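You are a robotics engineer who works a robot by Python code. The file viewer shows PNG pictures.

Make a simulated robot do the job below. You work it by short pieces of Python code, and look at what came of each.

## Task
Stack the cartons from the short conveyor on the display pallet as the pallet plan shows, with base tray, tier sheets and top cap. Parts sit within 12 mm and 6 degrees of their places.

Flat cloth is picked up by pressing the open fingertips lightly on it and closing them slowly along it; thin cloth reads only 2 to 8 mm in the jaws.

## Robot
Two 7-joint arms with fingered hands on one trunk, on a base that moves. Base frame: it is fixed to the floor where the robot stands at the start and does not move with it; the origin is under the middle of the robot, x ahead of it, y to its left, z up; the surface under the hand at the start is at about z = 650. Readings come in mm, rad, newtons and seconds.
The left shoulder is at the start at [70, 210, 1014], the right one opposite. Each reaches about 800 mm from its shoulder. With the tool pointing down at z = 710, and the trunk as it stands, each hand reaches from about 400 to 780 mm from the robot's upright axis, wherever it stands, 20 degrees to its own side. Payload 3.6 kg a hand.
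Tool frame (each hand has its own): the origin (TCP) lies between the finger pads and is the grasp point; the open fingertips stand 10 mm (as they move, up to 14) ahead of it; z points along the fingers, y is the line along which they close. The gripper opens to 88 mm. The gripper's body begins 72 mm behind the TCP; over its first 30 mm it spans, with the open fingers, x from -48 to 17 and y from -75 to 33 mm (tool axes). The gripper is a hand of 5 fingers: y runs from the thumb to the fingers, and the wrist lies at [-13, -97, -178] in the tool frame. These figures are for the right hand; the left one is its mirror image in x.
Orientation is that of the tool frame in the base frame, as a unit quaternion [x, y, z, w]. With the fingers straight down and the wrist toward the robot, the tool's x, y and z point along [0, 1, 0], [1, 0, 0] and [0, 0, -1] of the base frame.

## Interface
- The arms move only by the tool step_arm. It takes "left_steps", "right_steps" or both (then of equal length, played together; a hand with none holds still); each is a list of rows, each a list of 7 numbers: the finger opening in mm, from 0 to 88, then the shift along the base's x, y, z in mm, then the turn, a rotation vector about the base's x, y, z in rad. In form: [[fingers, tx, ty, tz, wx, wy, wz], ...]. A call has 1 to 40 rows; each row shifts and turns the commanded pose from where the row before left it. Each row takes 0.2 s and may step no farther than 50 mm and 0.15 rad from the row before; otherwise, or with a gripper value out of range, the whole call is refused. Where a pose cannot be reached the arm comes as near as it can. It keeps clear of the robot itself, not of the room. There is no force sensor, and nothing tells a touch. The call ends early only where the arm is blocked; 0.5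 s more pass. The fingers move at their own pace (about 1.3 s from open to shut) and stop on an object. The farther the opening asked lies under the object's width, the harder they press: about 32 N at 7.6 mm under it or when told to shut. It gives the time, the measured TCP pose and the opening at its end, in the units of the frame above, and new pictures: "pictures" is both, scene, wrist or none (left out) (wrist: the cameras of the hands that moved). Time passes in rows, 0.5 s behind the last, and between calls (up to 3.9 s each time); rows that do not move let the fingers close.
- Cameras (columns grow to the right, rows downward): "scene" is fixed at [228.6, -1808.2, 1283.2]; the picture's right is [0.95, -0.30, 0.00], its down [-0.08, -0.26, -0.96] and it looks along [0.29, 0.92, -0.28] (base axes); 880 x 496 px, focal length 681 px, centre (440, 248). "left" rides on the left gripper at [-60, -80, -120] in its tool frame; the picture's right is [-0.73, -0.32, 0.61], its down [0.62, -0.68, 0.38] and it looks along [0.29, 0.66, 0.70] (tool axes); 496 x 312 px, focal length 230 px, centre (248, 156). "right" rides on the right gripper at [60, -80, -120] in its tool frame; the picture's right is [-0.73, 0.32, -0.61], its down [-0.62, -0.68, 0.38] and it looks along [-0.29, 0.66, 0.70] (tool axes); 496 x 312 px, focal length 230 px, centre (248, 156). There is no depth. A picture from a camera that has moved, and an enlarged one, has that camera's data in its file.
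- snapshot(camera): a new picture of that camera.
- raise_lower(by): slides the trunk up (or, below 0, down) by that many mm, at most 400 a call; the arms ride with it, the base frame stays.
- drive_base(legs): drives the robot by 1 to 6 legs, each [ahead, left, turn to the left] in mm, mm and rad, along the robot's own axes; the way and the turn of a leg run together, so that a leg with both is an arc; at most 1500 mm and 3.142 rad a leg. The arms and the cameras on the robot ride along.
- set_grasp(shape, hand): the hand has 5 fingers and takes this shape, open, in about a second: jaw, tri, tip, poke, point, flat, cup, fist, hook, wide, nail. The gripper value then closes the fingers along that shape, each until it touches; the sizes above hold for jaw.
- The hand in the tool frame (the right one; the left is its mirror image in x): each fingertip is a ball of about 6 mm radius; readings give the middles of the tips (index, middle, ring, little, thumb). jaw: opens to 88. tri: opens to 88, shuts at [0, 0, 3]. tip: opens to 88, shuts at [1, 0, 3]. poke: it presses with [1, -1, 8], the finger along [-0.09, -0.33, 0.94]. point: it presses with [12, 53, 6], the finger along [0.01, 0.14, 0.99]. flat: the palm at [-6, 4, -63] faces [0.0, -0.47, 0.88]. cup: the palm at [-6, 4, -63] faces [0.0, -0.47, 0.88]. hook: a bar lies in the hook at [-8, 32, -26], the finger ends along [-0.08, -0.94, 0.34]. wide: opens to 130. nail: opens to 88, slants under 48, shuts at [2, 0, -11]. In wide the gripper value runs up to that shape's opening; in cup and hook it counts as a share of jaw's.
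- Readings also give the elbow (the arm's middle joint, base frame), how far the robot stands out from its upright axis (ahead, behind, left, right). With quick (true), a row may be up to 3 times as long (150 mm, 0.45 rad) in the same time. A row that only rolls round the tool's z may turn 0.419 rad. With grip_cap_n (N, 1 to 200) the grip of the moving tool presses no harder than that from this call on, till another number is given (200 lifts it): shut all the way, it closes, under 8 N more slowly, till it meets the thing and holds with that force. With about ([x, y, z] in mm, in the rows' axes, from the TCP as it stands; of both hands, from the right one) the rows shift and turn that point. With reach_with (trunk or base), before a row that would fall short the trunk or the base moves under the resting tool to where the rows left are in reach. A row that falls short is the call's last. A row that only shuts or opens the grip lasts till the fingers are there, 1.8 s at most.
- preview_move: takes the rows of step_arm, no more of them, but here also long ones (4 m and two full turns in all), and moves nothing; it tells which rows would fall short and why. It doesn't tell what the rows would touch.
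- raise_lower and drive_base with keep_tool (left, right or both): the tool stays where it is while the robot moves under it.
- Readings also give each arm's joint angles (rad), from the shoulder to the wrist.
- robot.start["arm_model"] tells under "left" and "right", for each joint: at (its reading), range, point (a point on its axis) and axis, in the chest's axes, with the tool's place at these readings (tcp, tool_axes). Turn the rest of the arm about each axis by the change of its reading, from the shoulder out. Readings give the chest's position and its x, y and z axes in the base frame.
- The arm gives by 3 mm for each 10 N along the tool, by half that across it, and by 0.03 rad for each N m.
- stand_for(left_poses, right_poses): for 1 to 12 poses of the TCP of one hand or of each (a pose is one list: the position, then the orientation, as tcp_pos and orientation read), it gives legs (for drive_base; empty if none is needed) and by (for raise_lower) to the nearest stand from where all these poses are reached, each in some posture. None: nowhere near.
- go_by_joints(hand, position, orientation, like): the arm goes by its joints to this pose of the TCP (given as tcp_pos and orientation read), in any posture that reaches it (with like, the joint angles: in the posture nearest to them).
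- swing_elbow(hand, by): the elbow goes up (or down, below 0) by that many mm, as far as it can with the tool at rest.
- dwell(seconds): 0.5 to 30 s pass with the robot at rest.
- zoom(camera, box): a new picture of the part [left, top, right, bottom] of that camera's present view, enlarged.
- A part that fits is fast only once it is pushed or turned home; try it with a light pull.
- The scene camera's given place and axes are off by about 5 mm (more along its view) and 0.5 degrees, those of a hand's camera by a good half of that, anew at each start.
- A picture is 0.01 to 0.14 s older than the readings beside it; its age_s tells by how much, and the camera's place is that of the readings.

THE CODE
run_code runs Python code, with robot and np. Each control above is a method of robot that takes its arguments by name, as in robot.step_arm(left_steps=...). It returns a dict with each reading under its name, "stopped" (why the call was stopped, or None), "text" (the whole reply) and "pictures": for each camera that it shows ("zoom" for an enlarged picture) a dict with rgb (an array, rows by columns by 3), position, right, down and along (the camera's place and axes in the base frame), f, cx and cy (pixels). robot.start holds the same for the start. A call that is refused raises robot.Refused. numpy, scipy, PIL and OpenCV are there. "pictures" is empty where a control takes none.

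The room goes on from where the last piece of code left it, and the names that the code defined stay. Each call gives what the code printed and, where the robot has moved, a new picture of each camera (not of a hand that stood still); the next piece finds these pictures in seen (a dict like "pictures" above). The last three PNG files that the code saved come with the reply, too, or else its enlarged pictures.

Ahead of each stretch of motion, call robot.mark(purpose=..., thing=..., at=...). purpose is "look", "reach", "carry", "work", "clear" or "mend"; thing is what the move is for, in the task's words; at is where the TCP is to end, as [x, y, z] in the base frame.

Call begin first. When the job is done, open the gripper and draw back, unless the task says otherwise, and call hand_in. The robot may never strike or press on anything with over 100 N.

Request:
begin()

```text
The code runs in /workdir/runs/start0.
time: 0.0
left_tcp_pos: [552.6, 210.4, 1013.3]
left_orientation: [0.707, 0.707, 0.0, -0.001]
left_opening: 87.8
left_shape: jaw
left_fingertips: [[-5.5, 49.2, 2.2], [8.6, 49.8, 3.7], [22.6, 50.5, 0.4], [35.1, 47.8, -16.3], [0.6, -49.7, 0.7]]
left_joint angles: [2.046, 0.888, -1.623, 1.778, 1.426, -1.412, 0.904]
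left_elbow: [262.4, 432.0, 1111.6]
right_tcp_pos: [478.7, -198.2, 1013.4]
right_orientation: [0.708, 0.707, -0.001, -0.001]
right_opening: 87.6
right_shape: jaw
right_fingertips: [[5.5, 49.2, 1.9], [-8.8, 49.6, 2.8], [-23.6, 50.2, -0.9], [-36.3, 47.6, -16.4], [-0.2, -49.9, 1.4]]
right_joint angles: [2.264, 0.984, -1.777, 2.063, 1.515, -1.412, 1.08]
right_elbow: [224.6, -450.5, 1132.4]
trunk travel left (down, up): [-550.0, 390.0]
robot x, y, heading: [3.2, 1.1, -0.0]
stands out: [616.0, 267.0, 497.0, 518.0]
chest position: [3.3, -1.1, 1013.9]
chest axes: [[1.0, 0.0, -0.0026], [0.0, 1.0, 0.0], [0.0026, 0.0, 1.0]]
at 0 s; pictures: scene, right, left
```

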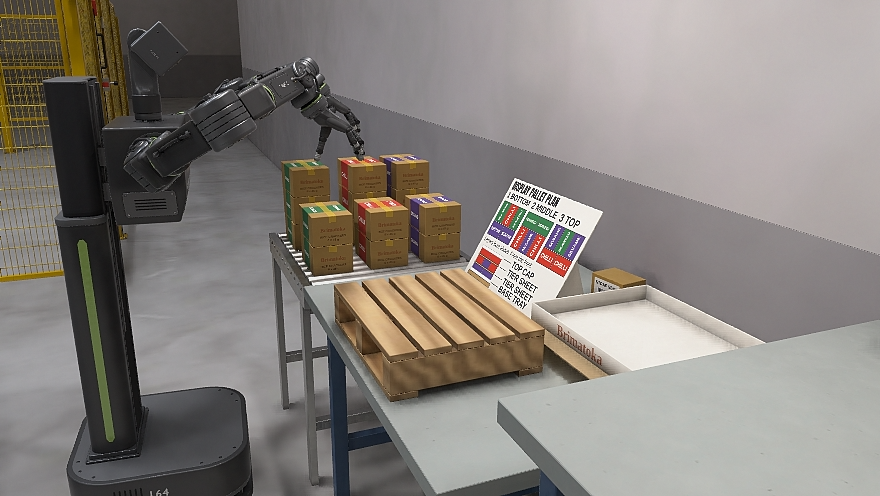

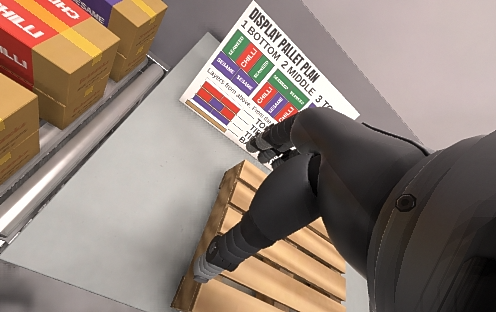

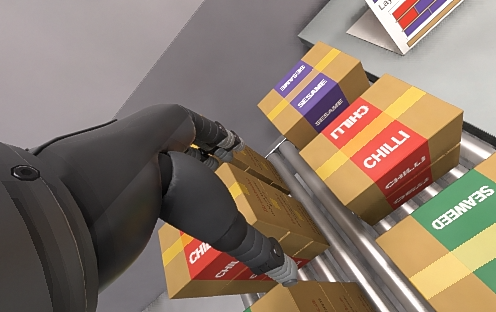

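```python
from PIL import Image
import os, json
print(robot.start.keys())
for k,v in robot.start['pictures'].items():
    print(k,{a:b for a,b in v.items() if a!='rgb'})
def save(p,name):
    Image.fromarray(p['rgb']).save(name)
r=robot.zoom(camera='scene',box=[455,165,615,325]); save(r['pictures']['zoom'],'plan.png'); print(r['text'], r['pictures']['zoom']['rgb'].shape)
print({a:b for a,b in r['pictures']['zoom'].items() if a!='rgb'})
r=robot.zoom(camera='right',box=[170,0,370,160]); save(r['pictures']['zoom'],'plan2.png')
r=robot.zoom(camera='scene',box=[260,130,480,300]); save(r['pictures']['zoom'],'cart.png')
```

```text
dict_keys(['stopped', 'text', 'time', 'left_tcp_pos', 'left_orientation', 'left_opening', 'left_shape', 'left_fingertips', 'left_joint angles', 'left_elbow', 'right_tcp_pos', 'right_orientation', 'right_opening', 'right_shape', 'right_fingertips', 'right_joint angles', 'right_elbow', 'trunk travel left (down, up)', 'robot x, y, heading', 'stands out', 'chest position', 'chest axes', 'pictures', 'arm_model'])
scene {'position': array([  228.6, -1808.2,  1283.2]), 'right': array([ 0.9537, -0.3009,  0.    ]), 'down': array([-0.0834, -0.2643, -0.9608]), 'along': array([ 0.2891,  0.9163, -0.2771]), 'f': 681.4, 'cx': 440.0, 'cy': 248.0, 'age_s': 0.024}
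right {'position': array([ 401. , -138.8, 1133.1]), 'right': array([ 0.3232, -0.7261,  0.607 ]), 'down': array([-0.6821, -0.6232, -0.3825]), 'along': array([ 0.656 , -0.2904, -0.6966]), 'f': 230.5, 'cx': 248.0, 'cy': 156.0, 'age_s': 0.038}
left {'position': array([ 473.4,  150.4, 1133.9]), 'right': array([-0.3218, -0.727 , -0.6066]), 'down': array([-0.6824,  0.6223, -0.3838]), 'along': array([ 0.6564,  0.2904, -0.6963]), 'f': 230.5, 'cx': 248.0, 'cy': 156.0, 'age_s': 0.046}
3.10 times; it has an f, cx and cy of its own (496, 880, 3)
{'position': array([  228.6, -1808.2,  1283.2]), 'right': array([ 0.9537, -0.3009,  0.    ]), 'down': array([-0.0834, -0.2643, -0.9608]), 'along': array([ 0.2891,  0.9163, -0.2771]), 'f': 2112.3, 'cx': 145.5, 'cy': 257.3, 'age_s': 0.024}
at 0 s; pictures: plan.png, plan2.png, cart.png
```

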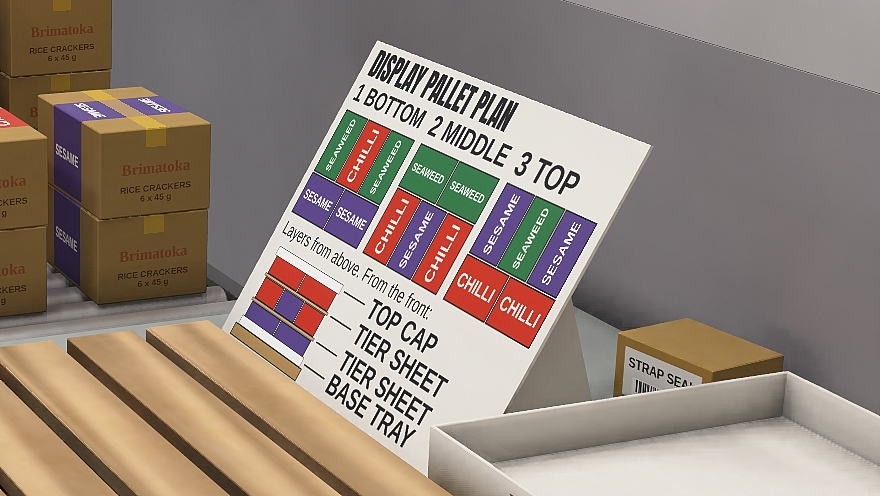

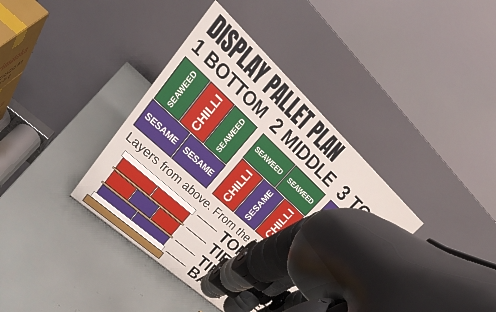

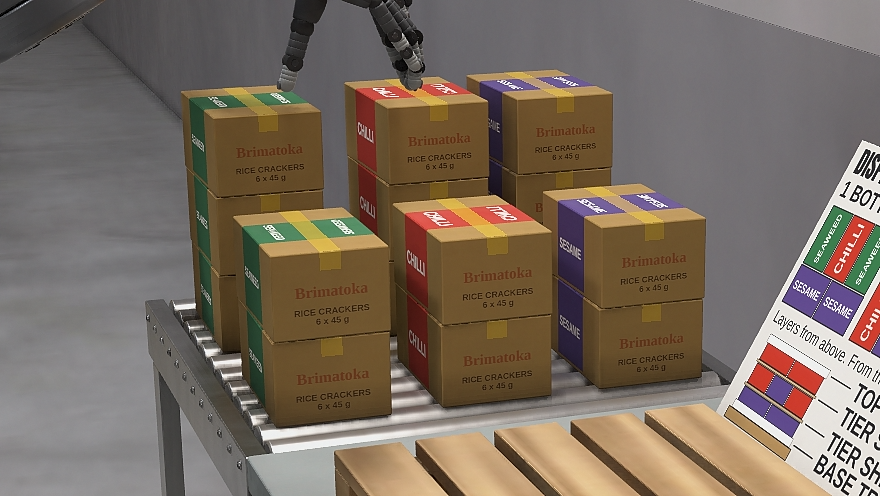

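```python
Z={}
def zm(cam,box,name):
    r=robot.zoom(camera=cam,box=box); p=r['pictures']['zoom']; Z[name]=p; save(p,name+'.png'); return p
zm('scene',[500,255,800,425],'tray')
zm('scene',[300,250,570,420],'pal')
zm('scene',[520,290,660,390],'sheets')
print(robot.start['arm_model'])
```

```text
{'left': {'at': [2.04622, 0.88855, -1.62316, 1.77762, 1.42506, -1.41232, 0.90373], 'range': [[-1.15192, 2.96706], [-0.40143, 2.56563], [-2.56563, 2.56563], [0.03491, 2.51327], [-2.86234, 2.86234], [-1.41372, 1.41372], [-3.00197, 3.00197]], 'point': [[67.3, 142.4, 0.3], [67.3, 210.3, 0.3], [118.8, 281.7, 27.0], [259.8, 430.1, 98.3], [334.2, 376.2, 131.2], [449.5, 222.6, 179.5], [482.8, 222.6, 135.7]], 'axis': [[0.0, -1.0, 0.0], [-0.4601, 0.0, 0.8879], [-0.5598, -0.7762, -0.29], [0.4233, 0.033, -0.9054], [-0.5822, 0.7756, -0.2439], [-0.6253, -0.6189, -0.4753], [-0.605, -0.0003, 0.7962]], 'slides': [False, False, False, False, False, False, False], 'tcp': [547.1, 210.0, 2.0], 'tool_axes': [[-0.0003, 1.0, 0.0001], [1.0, 0.0003, 0.004], [0.004, 0.0001, -1.0]]}, 'right': {'at': [2.26456, 0.98437, -1.77605, 2.06263, 1.51442, -1.41249, 1.08053], 'range': [[-1.15192, 2.96706], [-0.40143, 2.56563], [-2.56563, 2.56563], [0.03491, 2.51327], [-2.86234, 2.86234], [-1.41372, 1.41372], [-3.00197, 3.00197]], 'point': [[67.3, -142.3, 0.3], [67.3, -210.3, 0.3], [106.4, -286.9, 33.0], [219.6, -450.0, 119.9], [284.3, -382.8, 148.5], [376.6, -210.3, 179.3], [409.9, -210.3, 135.5]], 'axis': [[0.0, -1.0, 0.0], [0.6414, 0.0, -0.7672], [0.4246, -0.8329, 0.355], [-0.4977, 0.1128, 0.86], [0.4661, 0.8709, 0.1555], [0.7022, -0.4711, 0.5338], [0.6049, -0.0005, -0.7963]], 'slides': [False, False, False, False, False, False, False], 'tcp': [474.2, -197.8, 1.9], 'tool_axes': [[0.0006, 1.0, -0.0002], [1.0, -0.0006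, 0.0039], [0.0039, -0.0002, -1.0]]}}
at 0 s; pictures: tray.png, pal.png, sheets.png
```

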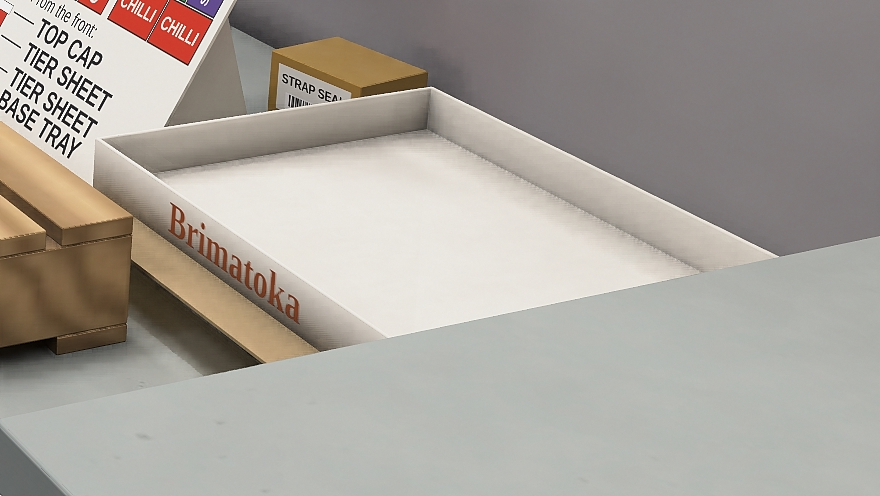

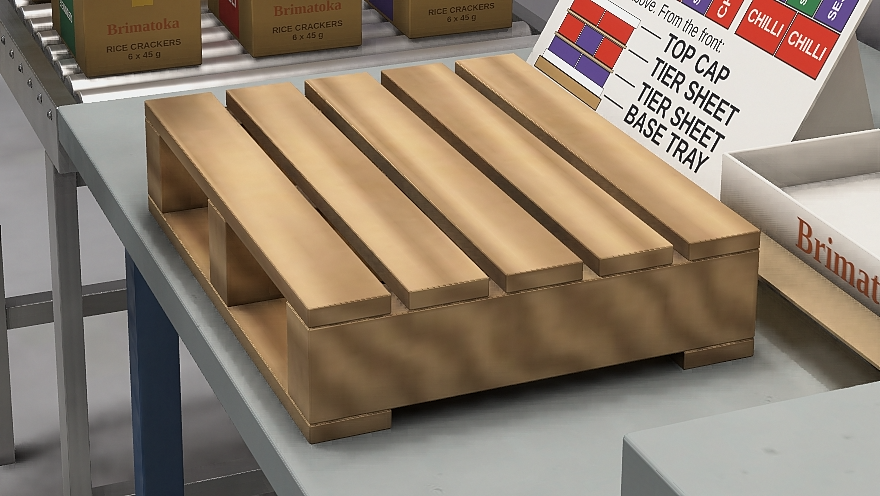

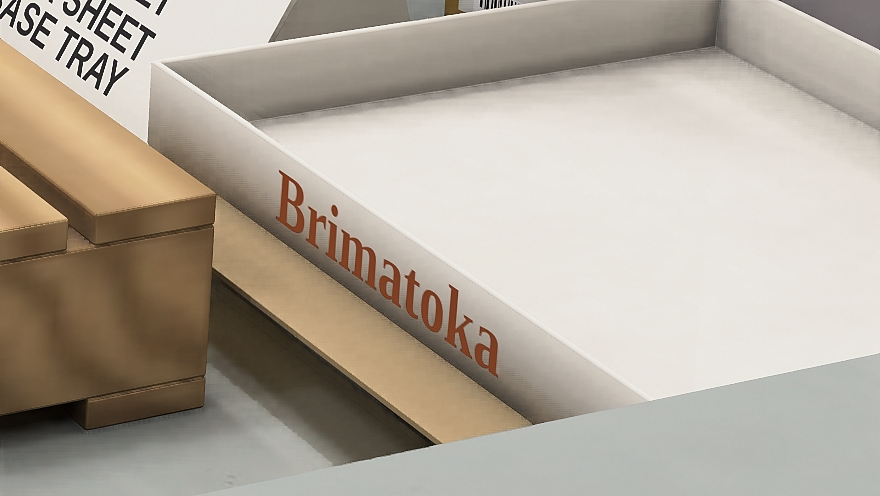

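```python
np.set_printoptions(precision=1,suppress=True,linewidth=150)
def ray(p,u,v):
    d=np.array(p['along'])+np.array(p['right'])*(u-p['cx'])/p['f']+np.array(p['down'])*(v-p['cy'])/p['f']
    return np.array(p['position'],float),d/np.linalg.norm(d)
def bp(p,u,v,z=None,x=None,y=None):
    o,d=ray(p,u,v)
    if z is not None: t=(z-o[2])/d[2]
    elif x is not None: t=(x-o[0])/d[0]
    else: t=(y-o[1])/d[1]
    return o+t*d
def proj(p,P):
    q=np.array(P,float)-p['position']
    z=q@p['along']
    return np.stack([p['cx']+p['f']*(q@p['right'])/z,p['cy']+p['f']*(q@p['down'])/z],-1)
def tri(obs):
    A=np.zeros((3,3));b=np.zeros(3);rs=[]
    for p,u,v in obs:
        o,d=ray(p,u,v);M=np.eye(3)-np.outer(d,d);A+=M;b+=M@o;rs.append((o,M))
    X=np.linalg.solve(A,b)
    return X,[round(float(np.linalg.norm(M@(X-o))),1) for o,M in rs]
p=Z['pal']
for uv in [(311,443),(753,356),(149,210)]: print('bot',bp(p,*uv,z=650))
b=bp(p,311,443,z=650)
print(bp(p,306,311,y=b[1]))
b=bp(p,753,356,z=650)
print(bp(p,760,232,y=b[1]))
for z in (740,745,750):
  print([bp(p,*uv,z=z) for uv in [(306,311),(760,232),(145,101),(513,53)]])
print('table',bp(p,58,107,z=650),bp(p,303,495,z=650))
p=Z['tray']
for z in (720,740,760):
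  print([bp(p,*uv,z=z) for uv in [(97,139),(431,87),(780,257),(388,338)]])
```

```text
bot [ 486.7 -682.3  650. ]
bot [ 812.9 -655.1  650. ]
bot [ 450.1 -257.8  650. ]
[ 485.4 -682.3  743. ]
[ 813.9 -655.1  744.1]
[array([ 486.8, -676. ,  740. ]), array([ 818.4, -646.4,  740. ]), array([ 453.5, -240.1,  740. ]), array([ 788. , -208.7,  740. ])]
[array([ 484.5, -686.4,  745. ]), array([ 812.9, -657.1,  745. ]), array([ 451.4, -254.5,  745. ]), array([ 782.9, -223.4,  745. ])]
[array([ 482.1, -696.9,  750. ]), array([ 807.5, -667.8,  750. ]), array([ 449.4, -268.9,  750. ]), array([ 777.7, -238.1,  750. ])]
table [408.3  27.4 650. ] [ 466.9 -743.8  650. ]
[array([ 883.5, -449.6,  720. ]), array([1211.5, -420.5,  720. ]), array([1234.7, -801.1,  720. ]), array([ 907.8, -827.9,  720. ])]
[array([ 860.2, -497.8,  740. ]), array([1176.6, -469.8,  740. ]), array([1199. , -836.9,  740. ]), array([ 883.7, -862.7,  740. ])]
[array([ 837. , -546.1,  760. ]), array([1141.7, -519.1,  760. ]), array([1163.2, -872.6,  760. ]), array([ 859.5, -897.6,  760. ])]
at 0 s; pictures: none, as the robot has not moved
```

```python
S0=robot.start['pictures']
def up(p,name,s=3):
    im=Image.fromarray(p['rgb']); im.resize((im.width*s,im.height*s),Image.LANCZOS).save(name)
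up(S0['left'],'l0.png');up(S0['right'],'r0.png');up(S0['scene'],'s0.png',2)
```

```text
at 0 s; pictures: l0.png, r0.png, s0.png
```

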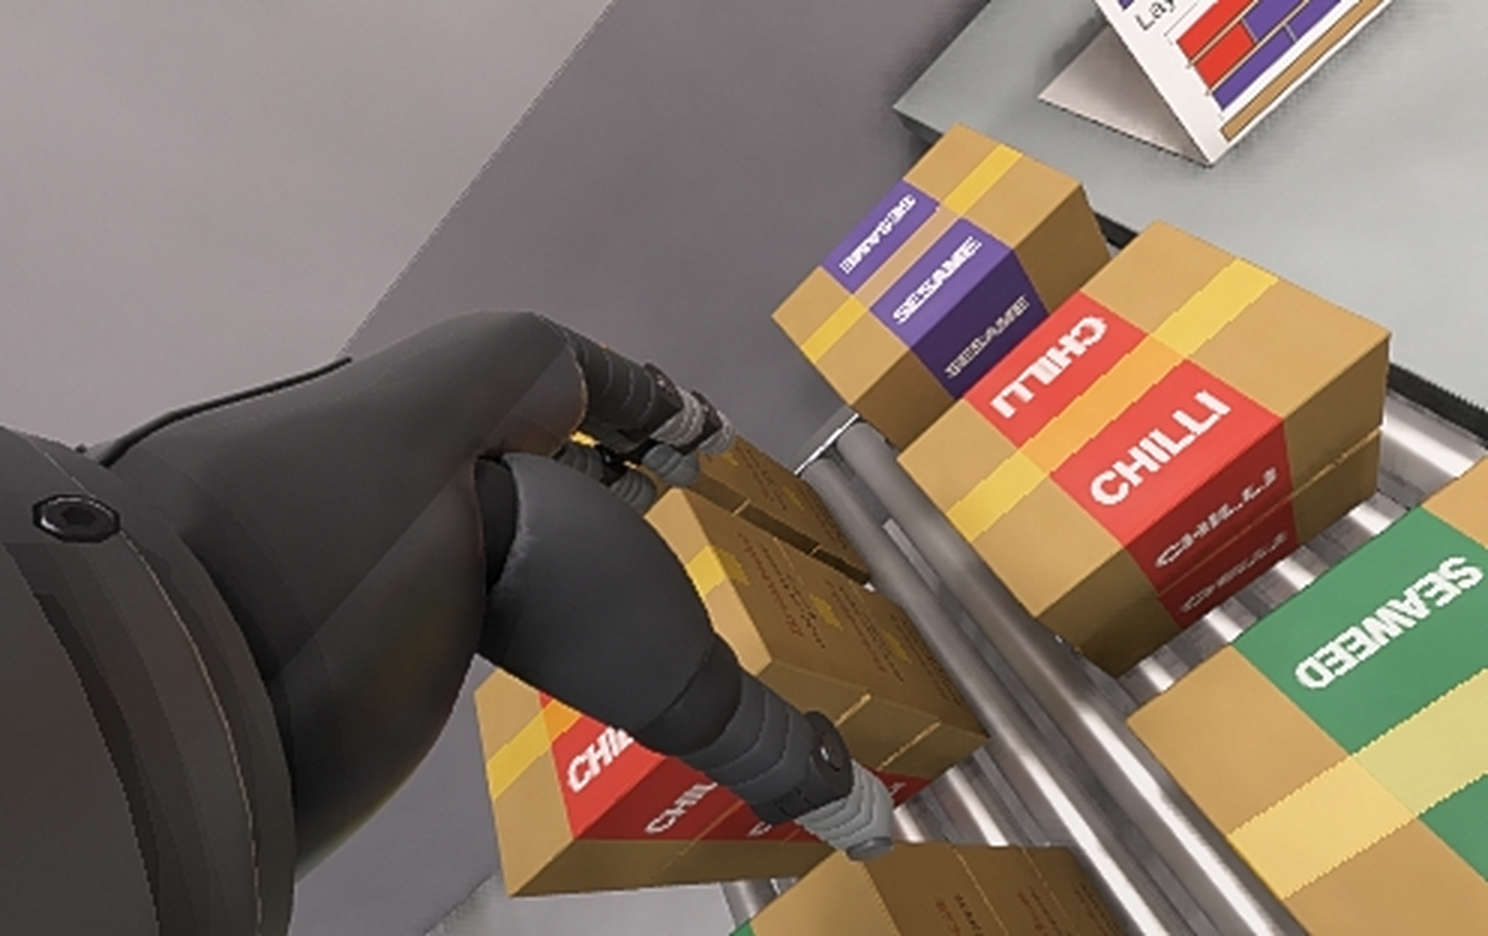

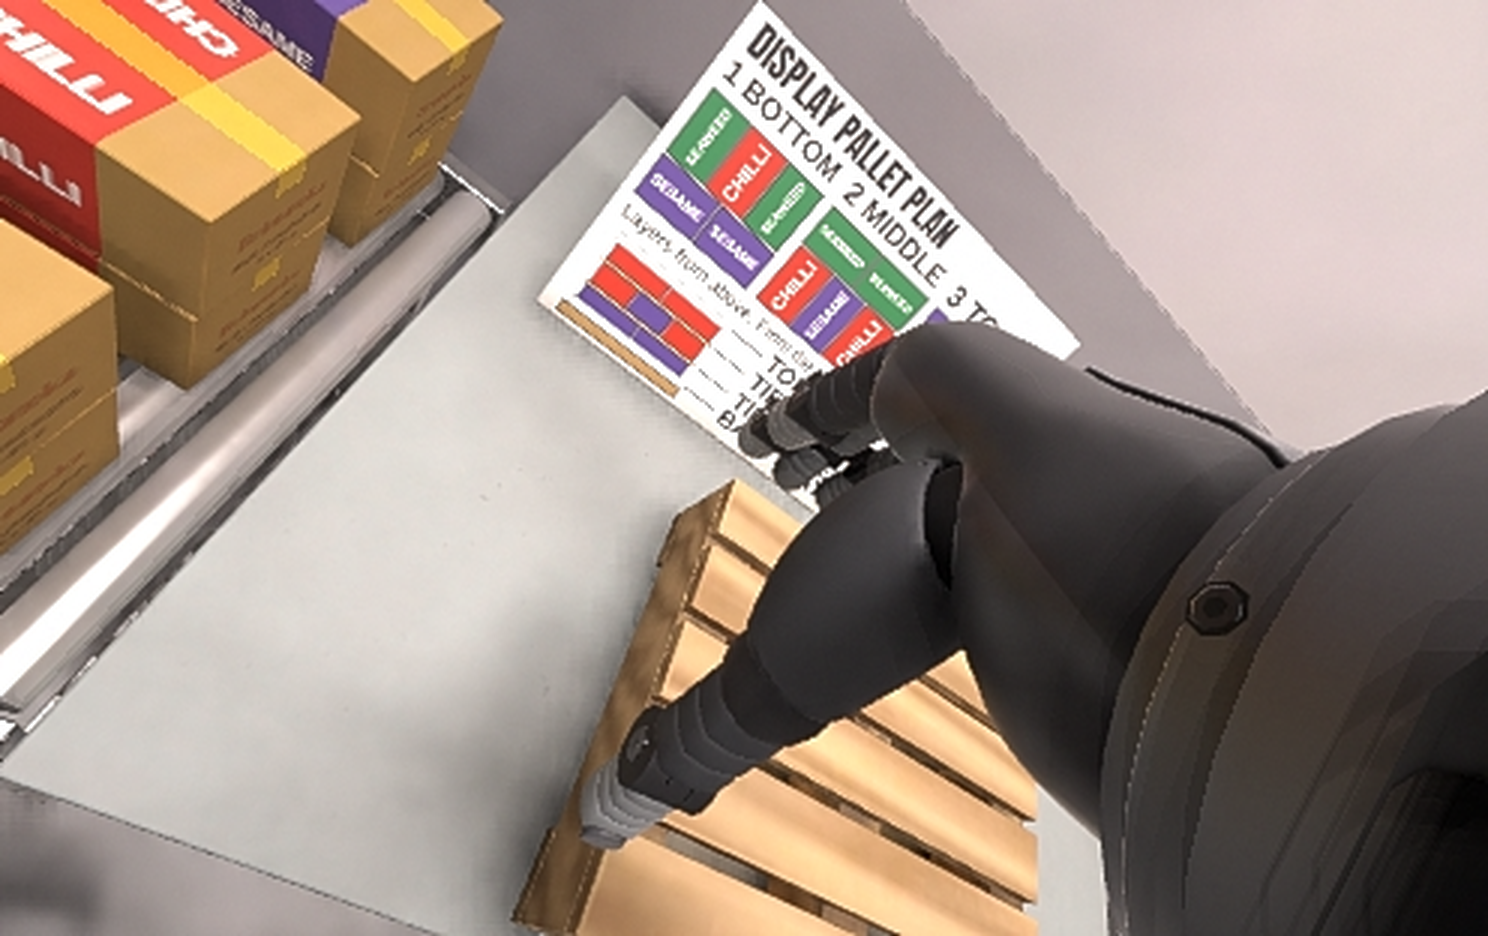

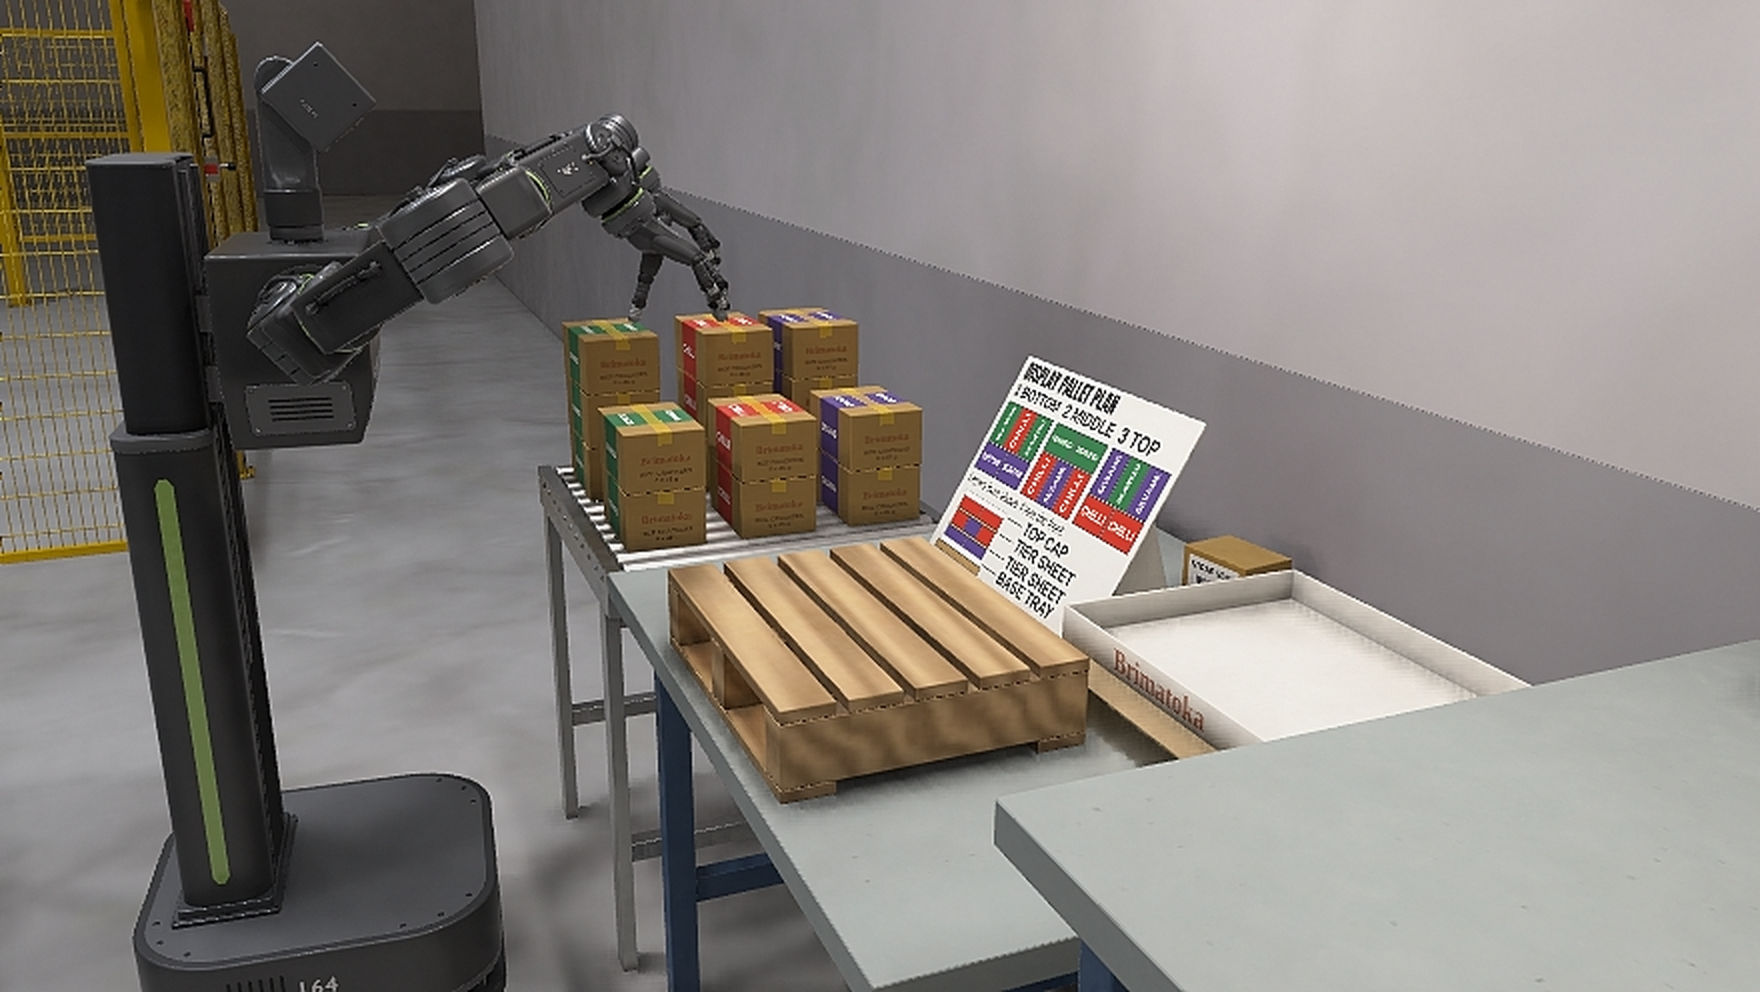

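```python
r=robot.zoom(camera='scene',box=[260,130,480,300]); Z['cart']=r['pictures']['zoom']
C=Z['cart'];L0=S0['left'];R0=S0['right']
f3=lambda u,v:((u+0.5)/3-0.5+0.0,(v+0.5)/3-0.5)
f3=lambda u,v:(u/3,v/3)
print(tri([(C,428,233),(L0,*f3(1391,333)),(R0,*f3(208,222))]))
print(tri([(C,551,226),(L0,*f3(1160,221)),(R0,*f3(360,118))]))
print(tri([(C,393,204),(L0,*f3(1037,617))]))
print(tri([(C,500,196),(L0,*f3(898,458))]))
print('sesame')
print(tri([(C,601,229),(L0,*f3(1082,186)),(R0,*f3(417,82))]))
print(tri([(C,706,218),(L0,*f3(957,123)),(R0,*f3(502,17))]))
print(tri([(C,543,192),(L0,*f3(853,407))]))
print(tri([(C,641,184),(L0,*f3(772,317))]))
print('chilli bottom')
print(tri([(C,442,407),(R0,*f3(190,388))]))
print('pallet')
P=Z['pal']
print(tri([(P,513,53),(R0,*f3(735,481))]))
print(tri([(P,58,107),(R0,*f3(0,778))]))
zm('scene',[540,320,640,400],'z1')
zm('scene',[380,330,640,496],'z2')
zm('scene',[580,250,700,330],'z3')
```

```text
(array([588.8,  15.4, 848.2]), [12.1, 11.8, 16.4])
(array([703.1,  24.1, 841.5]), [17.9, 9.2, 15.2])
(array([580.2, 181.6, 853.5]), [5.5, 5.5])
(array([692. , 191.9, 848.3]), [10.6, 10.6])
sesame
(array([757.1,  28.5, 835.8]), [15.3, 8.3, 12.8])
(array([869.1,  39.4, 835.3]), [17.5, 6.5, 13.3])
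(array([740.1, 196.6, 847.4]), [11.3, 11.3])
(array([853.4, 208.7, 844.4]), [12.5, 12.5])
chilli bottom
(array([590.8,   3.2, 688.6]), [3.7, 3.7])
pallet
(array([ 749.5, -294.9,  761.8]), [11.2, 11.2])
(array([399.9, -76.4, 685.7]), [1.8, 1.8])
at 0 s; pictures: z1.png, z2.png, z3.png
```

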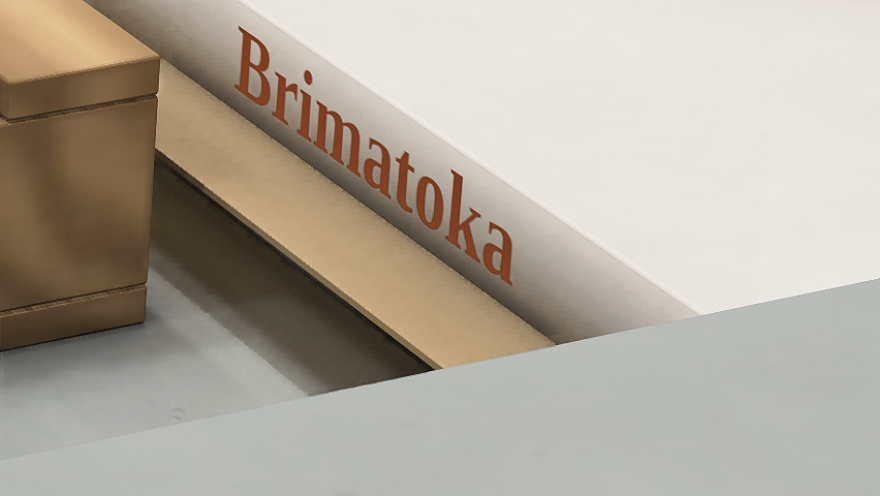

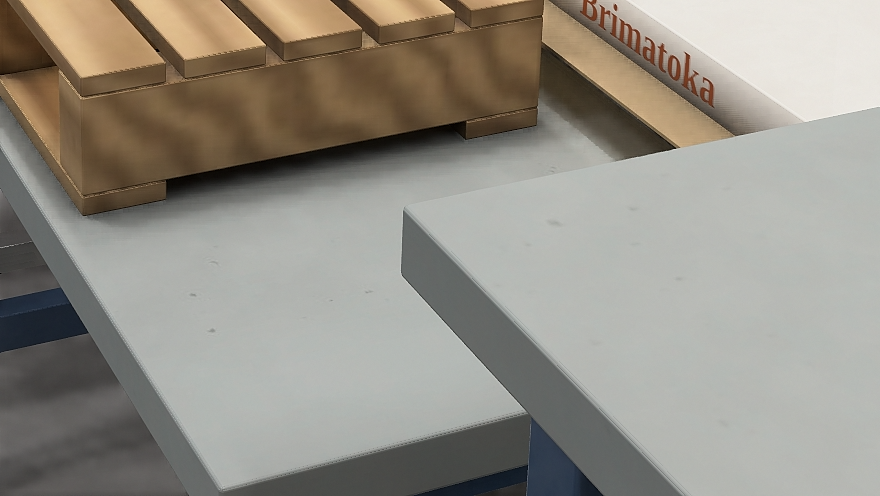

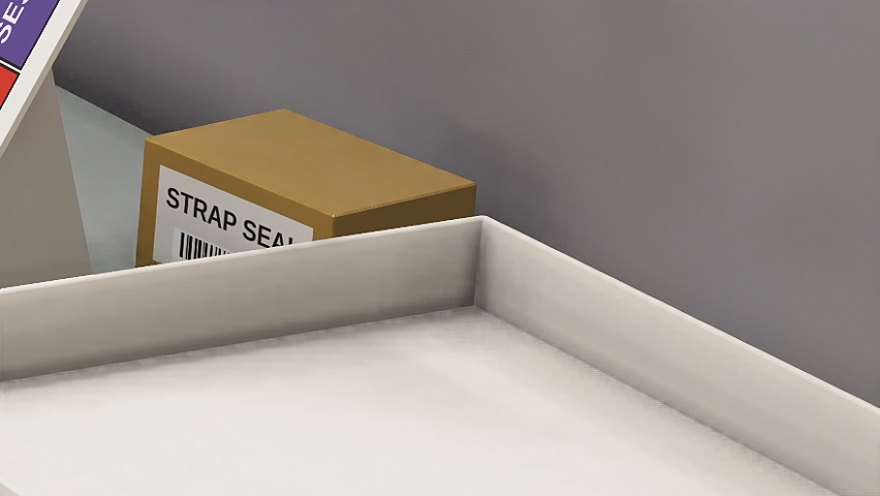

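```python
from scipy.spatial.transform import Rotation as Rot
import cv2
from PIL import ImageDraw
st=robot.start
def tips(st,h):
    R=Rot.from_quat(st[h+'_orientation']).as_matrix()
    return np.array(st[h+'_tcp_pos'])+np.array(st[h+'_fingertips'])@R.T
p=zm('scene',[290,100,400,175],'tips')
im=Image.fromarray(p['rgb']);d=ImageDraw.Draw(im)
for h,c in (('left','cyan'),('right','yellow')):
    uv=proj(p,tips(st,h)); print(h,uv)
    for u,v in uv: d.ellipse([u-2,v-2,u+2,v+2],outline=c)
im.save('tips.png')
p=zm('scene',[460,170,610,315],'plan')
zm('right',[170,10,310,140],'planr')
print({a:b for a,b in p.items() if a!='rgb'})
```

```text
left [[513.2 308.4]
 [508.7 307.7]
 [504.3 296.4]
 [492.1 256.5]
 [290.5 312. ]]
right [[517.7 455.4]
 [526.3 464. ]
 [535.5 460.3]
 [533.7 423. ]
 [245.9 469.5]]
{'position': array([  228.6, -1808.2,  1283.2]), 'right': array([ 1. , -0.3,  0. ]), 'down': array([-0.1, -0.3, -1. ]), 'along': array([ 0.3,  0.9, -0.3]), 'f': 2330.8, 'cx': 115.0, 'cy': 266.8, 'age_s': 0.024}
at 0 s; pictures: tips.png, plan.png, planr.png
```

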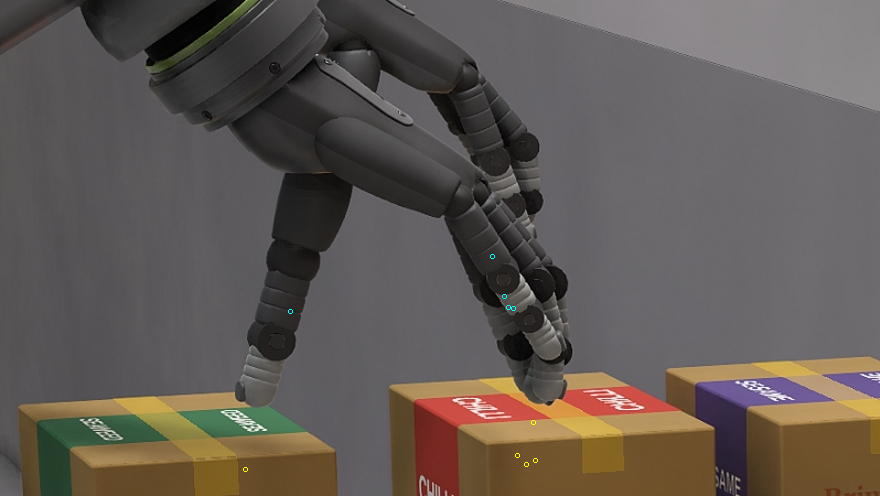

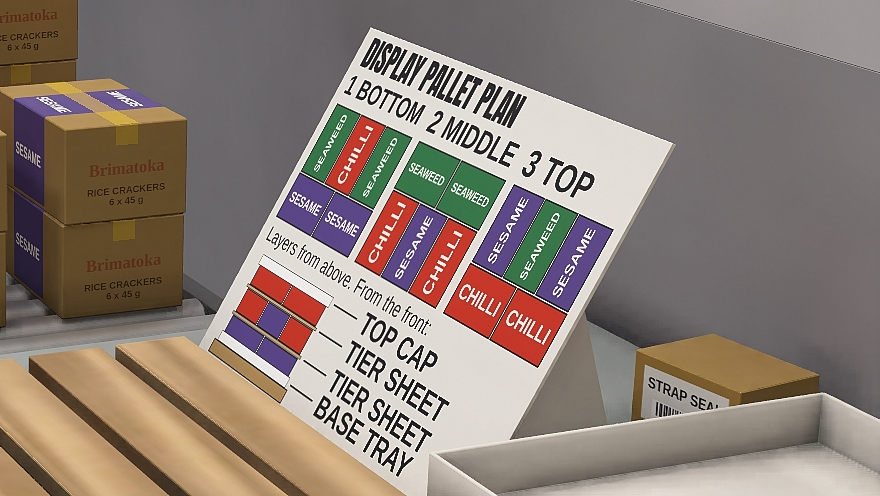

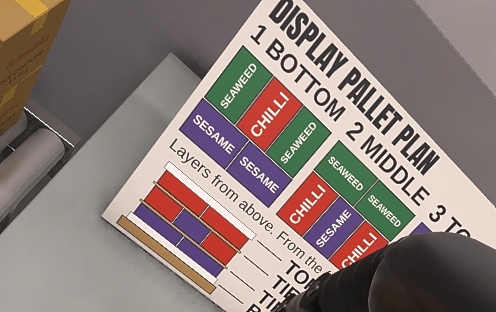

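```python
import time
def hires(cam,s=3,box=None):
    W,H=(880,496) if cam=='scene' else (496,312)
    if box is None: box=[0,0,W,H]
    tw,th=W/s,H/s
    nx=int(np.ceil((box[2]-box[0])/tw-1e-6)); ny=int(np.ceil((box[3]-box[1])/th-1e-6))
    out=np.zeros((int(round((box[3]-box[1])*s)),int(round((box[2]-box[0])*s)),3),np.uint8)
    res=None
    f0=681.4 if cam=='scene' else 230.5
    for j in range(ny):
        for i in range(nx):
            l=min(box[0]+i*tw,W-tw);t=min(box[1]+j*th,H-th)
            p=robot.zoom(camera=cam,box=[l,t,l+tw,t+th])['pictures']['zoom']
            if res is None:
                res={k:v for k,v in p.items() if k!='rgb'}
                res['f']=f0*s;res['cx']=(W/2-box[0])*s;res['cy']=(H/2-box[1])*s
            k=res['f']/p['f']
            # continuous coords (pixel centre = idx+0.5)
            M=np.array([[k,0,res['cx']-k*p['cx']+0.5*k-0.5],[0,k,res['cy']-k*p['cy']+0.5*k-0.5]])
            w=cv2.warpAffine(p['rgb'],M,(out.shape[1],out.shape[0]),flags=cv2.INTER_LINEAR,borderMode=cv2.BORDER_REPLICATE)
            m=cv2.warpAffine(np.ones(p['rgb'].shape[:2],np.uint8),M,(out.shape[1],out.shape[0]),flags=cv2.INTER_NEAREST)>0
            out[m]=w[m]
    res['rgb']=out;res['cam']=cam
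    return res
t=time.time()
HL0=hires('left',3);HR0=hires('right',3)
print(time.time()-t)
HS0=hires('scene',4,[220,124,880,496])
print(time.time()-t)
save(HL0,'l0.png');save(HR0,'r0.png')
print(robot.snapshot(camera='scene')['text'])
```

```text
7.044533967971802
14.162894010543823
taken
at 0 s; pictures: l0.png, r0.png
```

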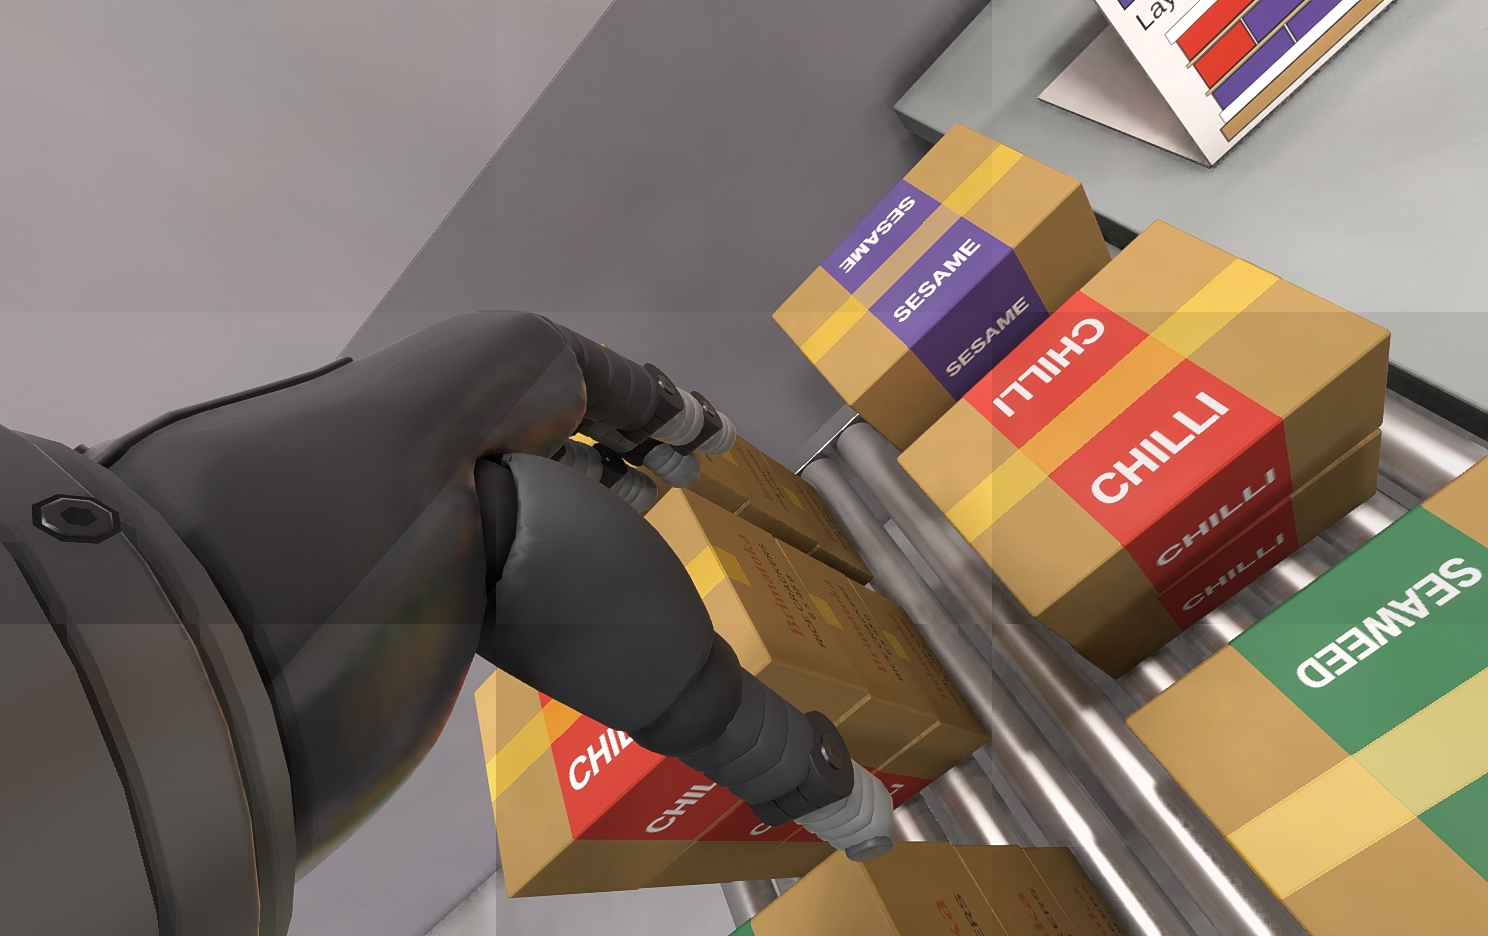

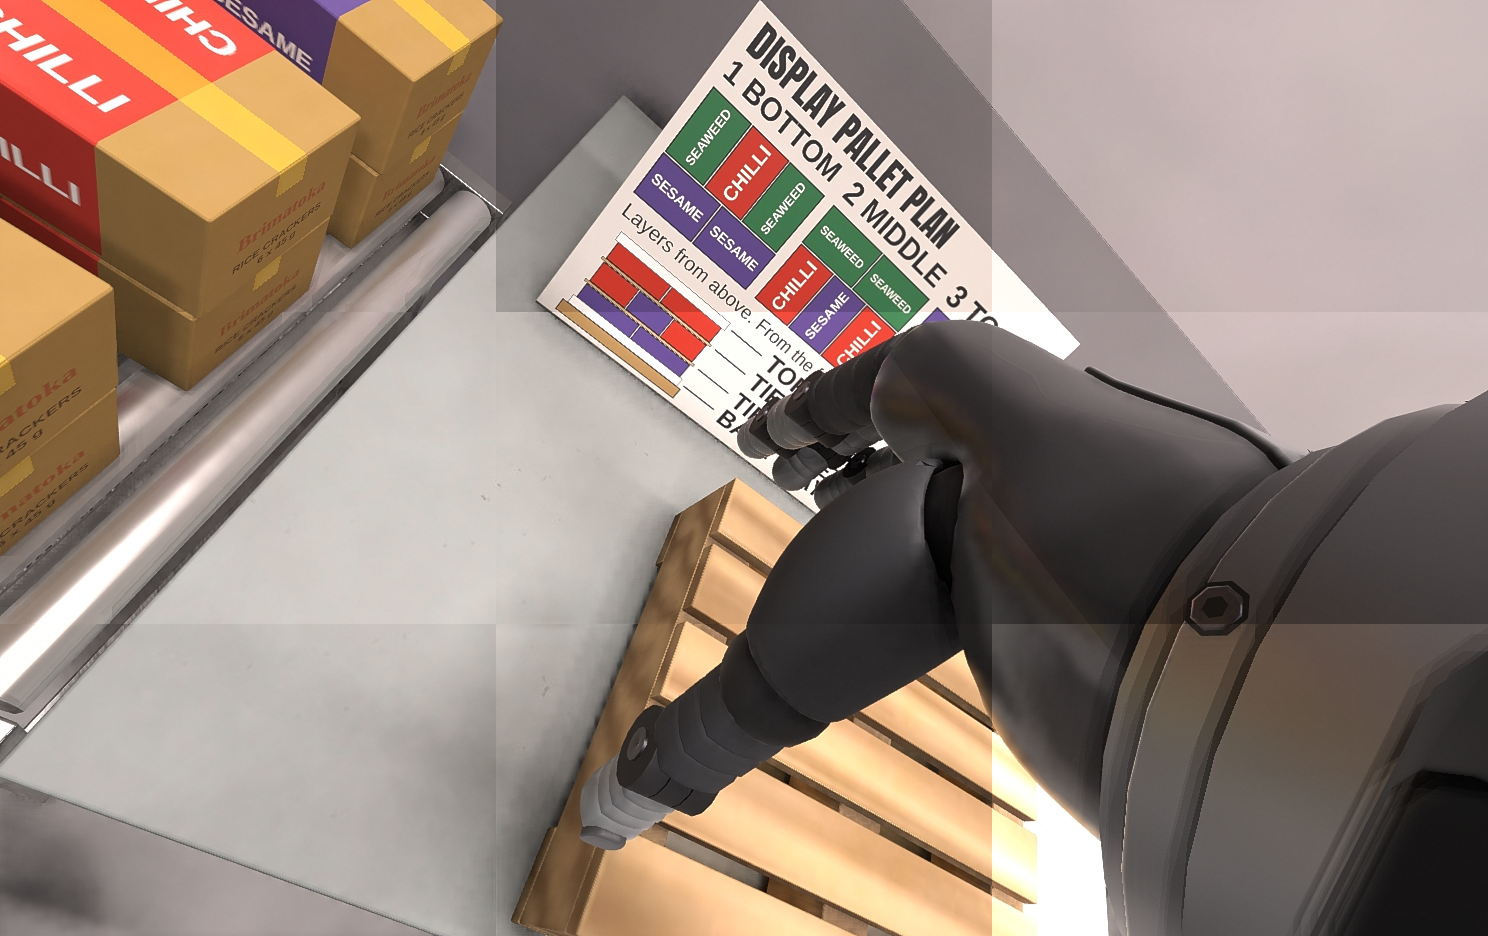

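```python
HSc=hires('scene',6,[270,140,475,290]); save(HSc,'sc.png'); print(HSc['rgb'].shape)
HSp=hires('scene',5,[295,255,575,415]); save(HSp,'sp.png')
im=Image.fromarray(HSc['rgb'])
p=zm('scene',[305,140,375,170],'tips2')
```

```text
(900, 1230, 3)
at 0 s; pictures: sc.png, sp.png, tips2.png
```

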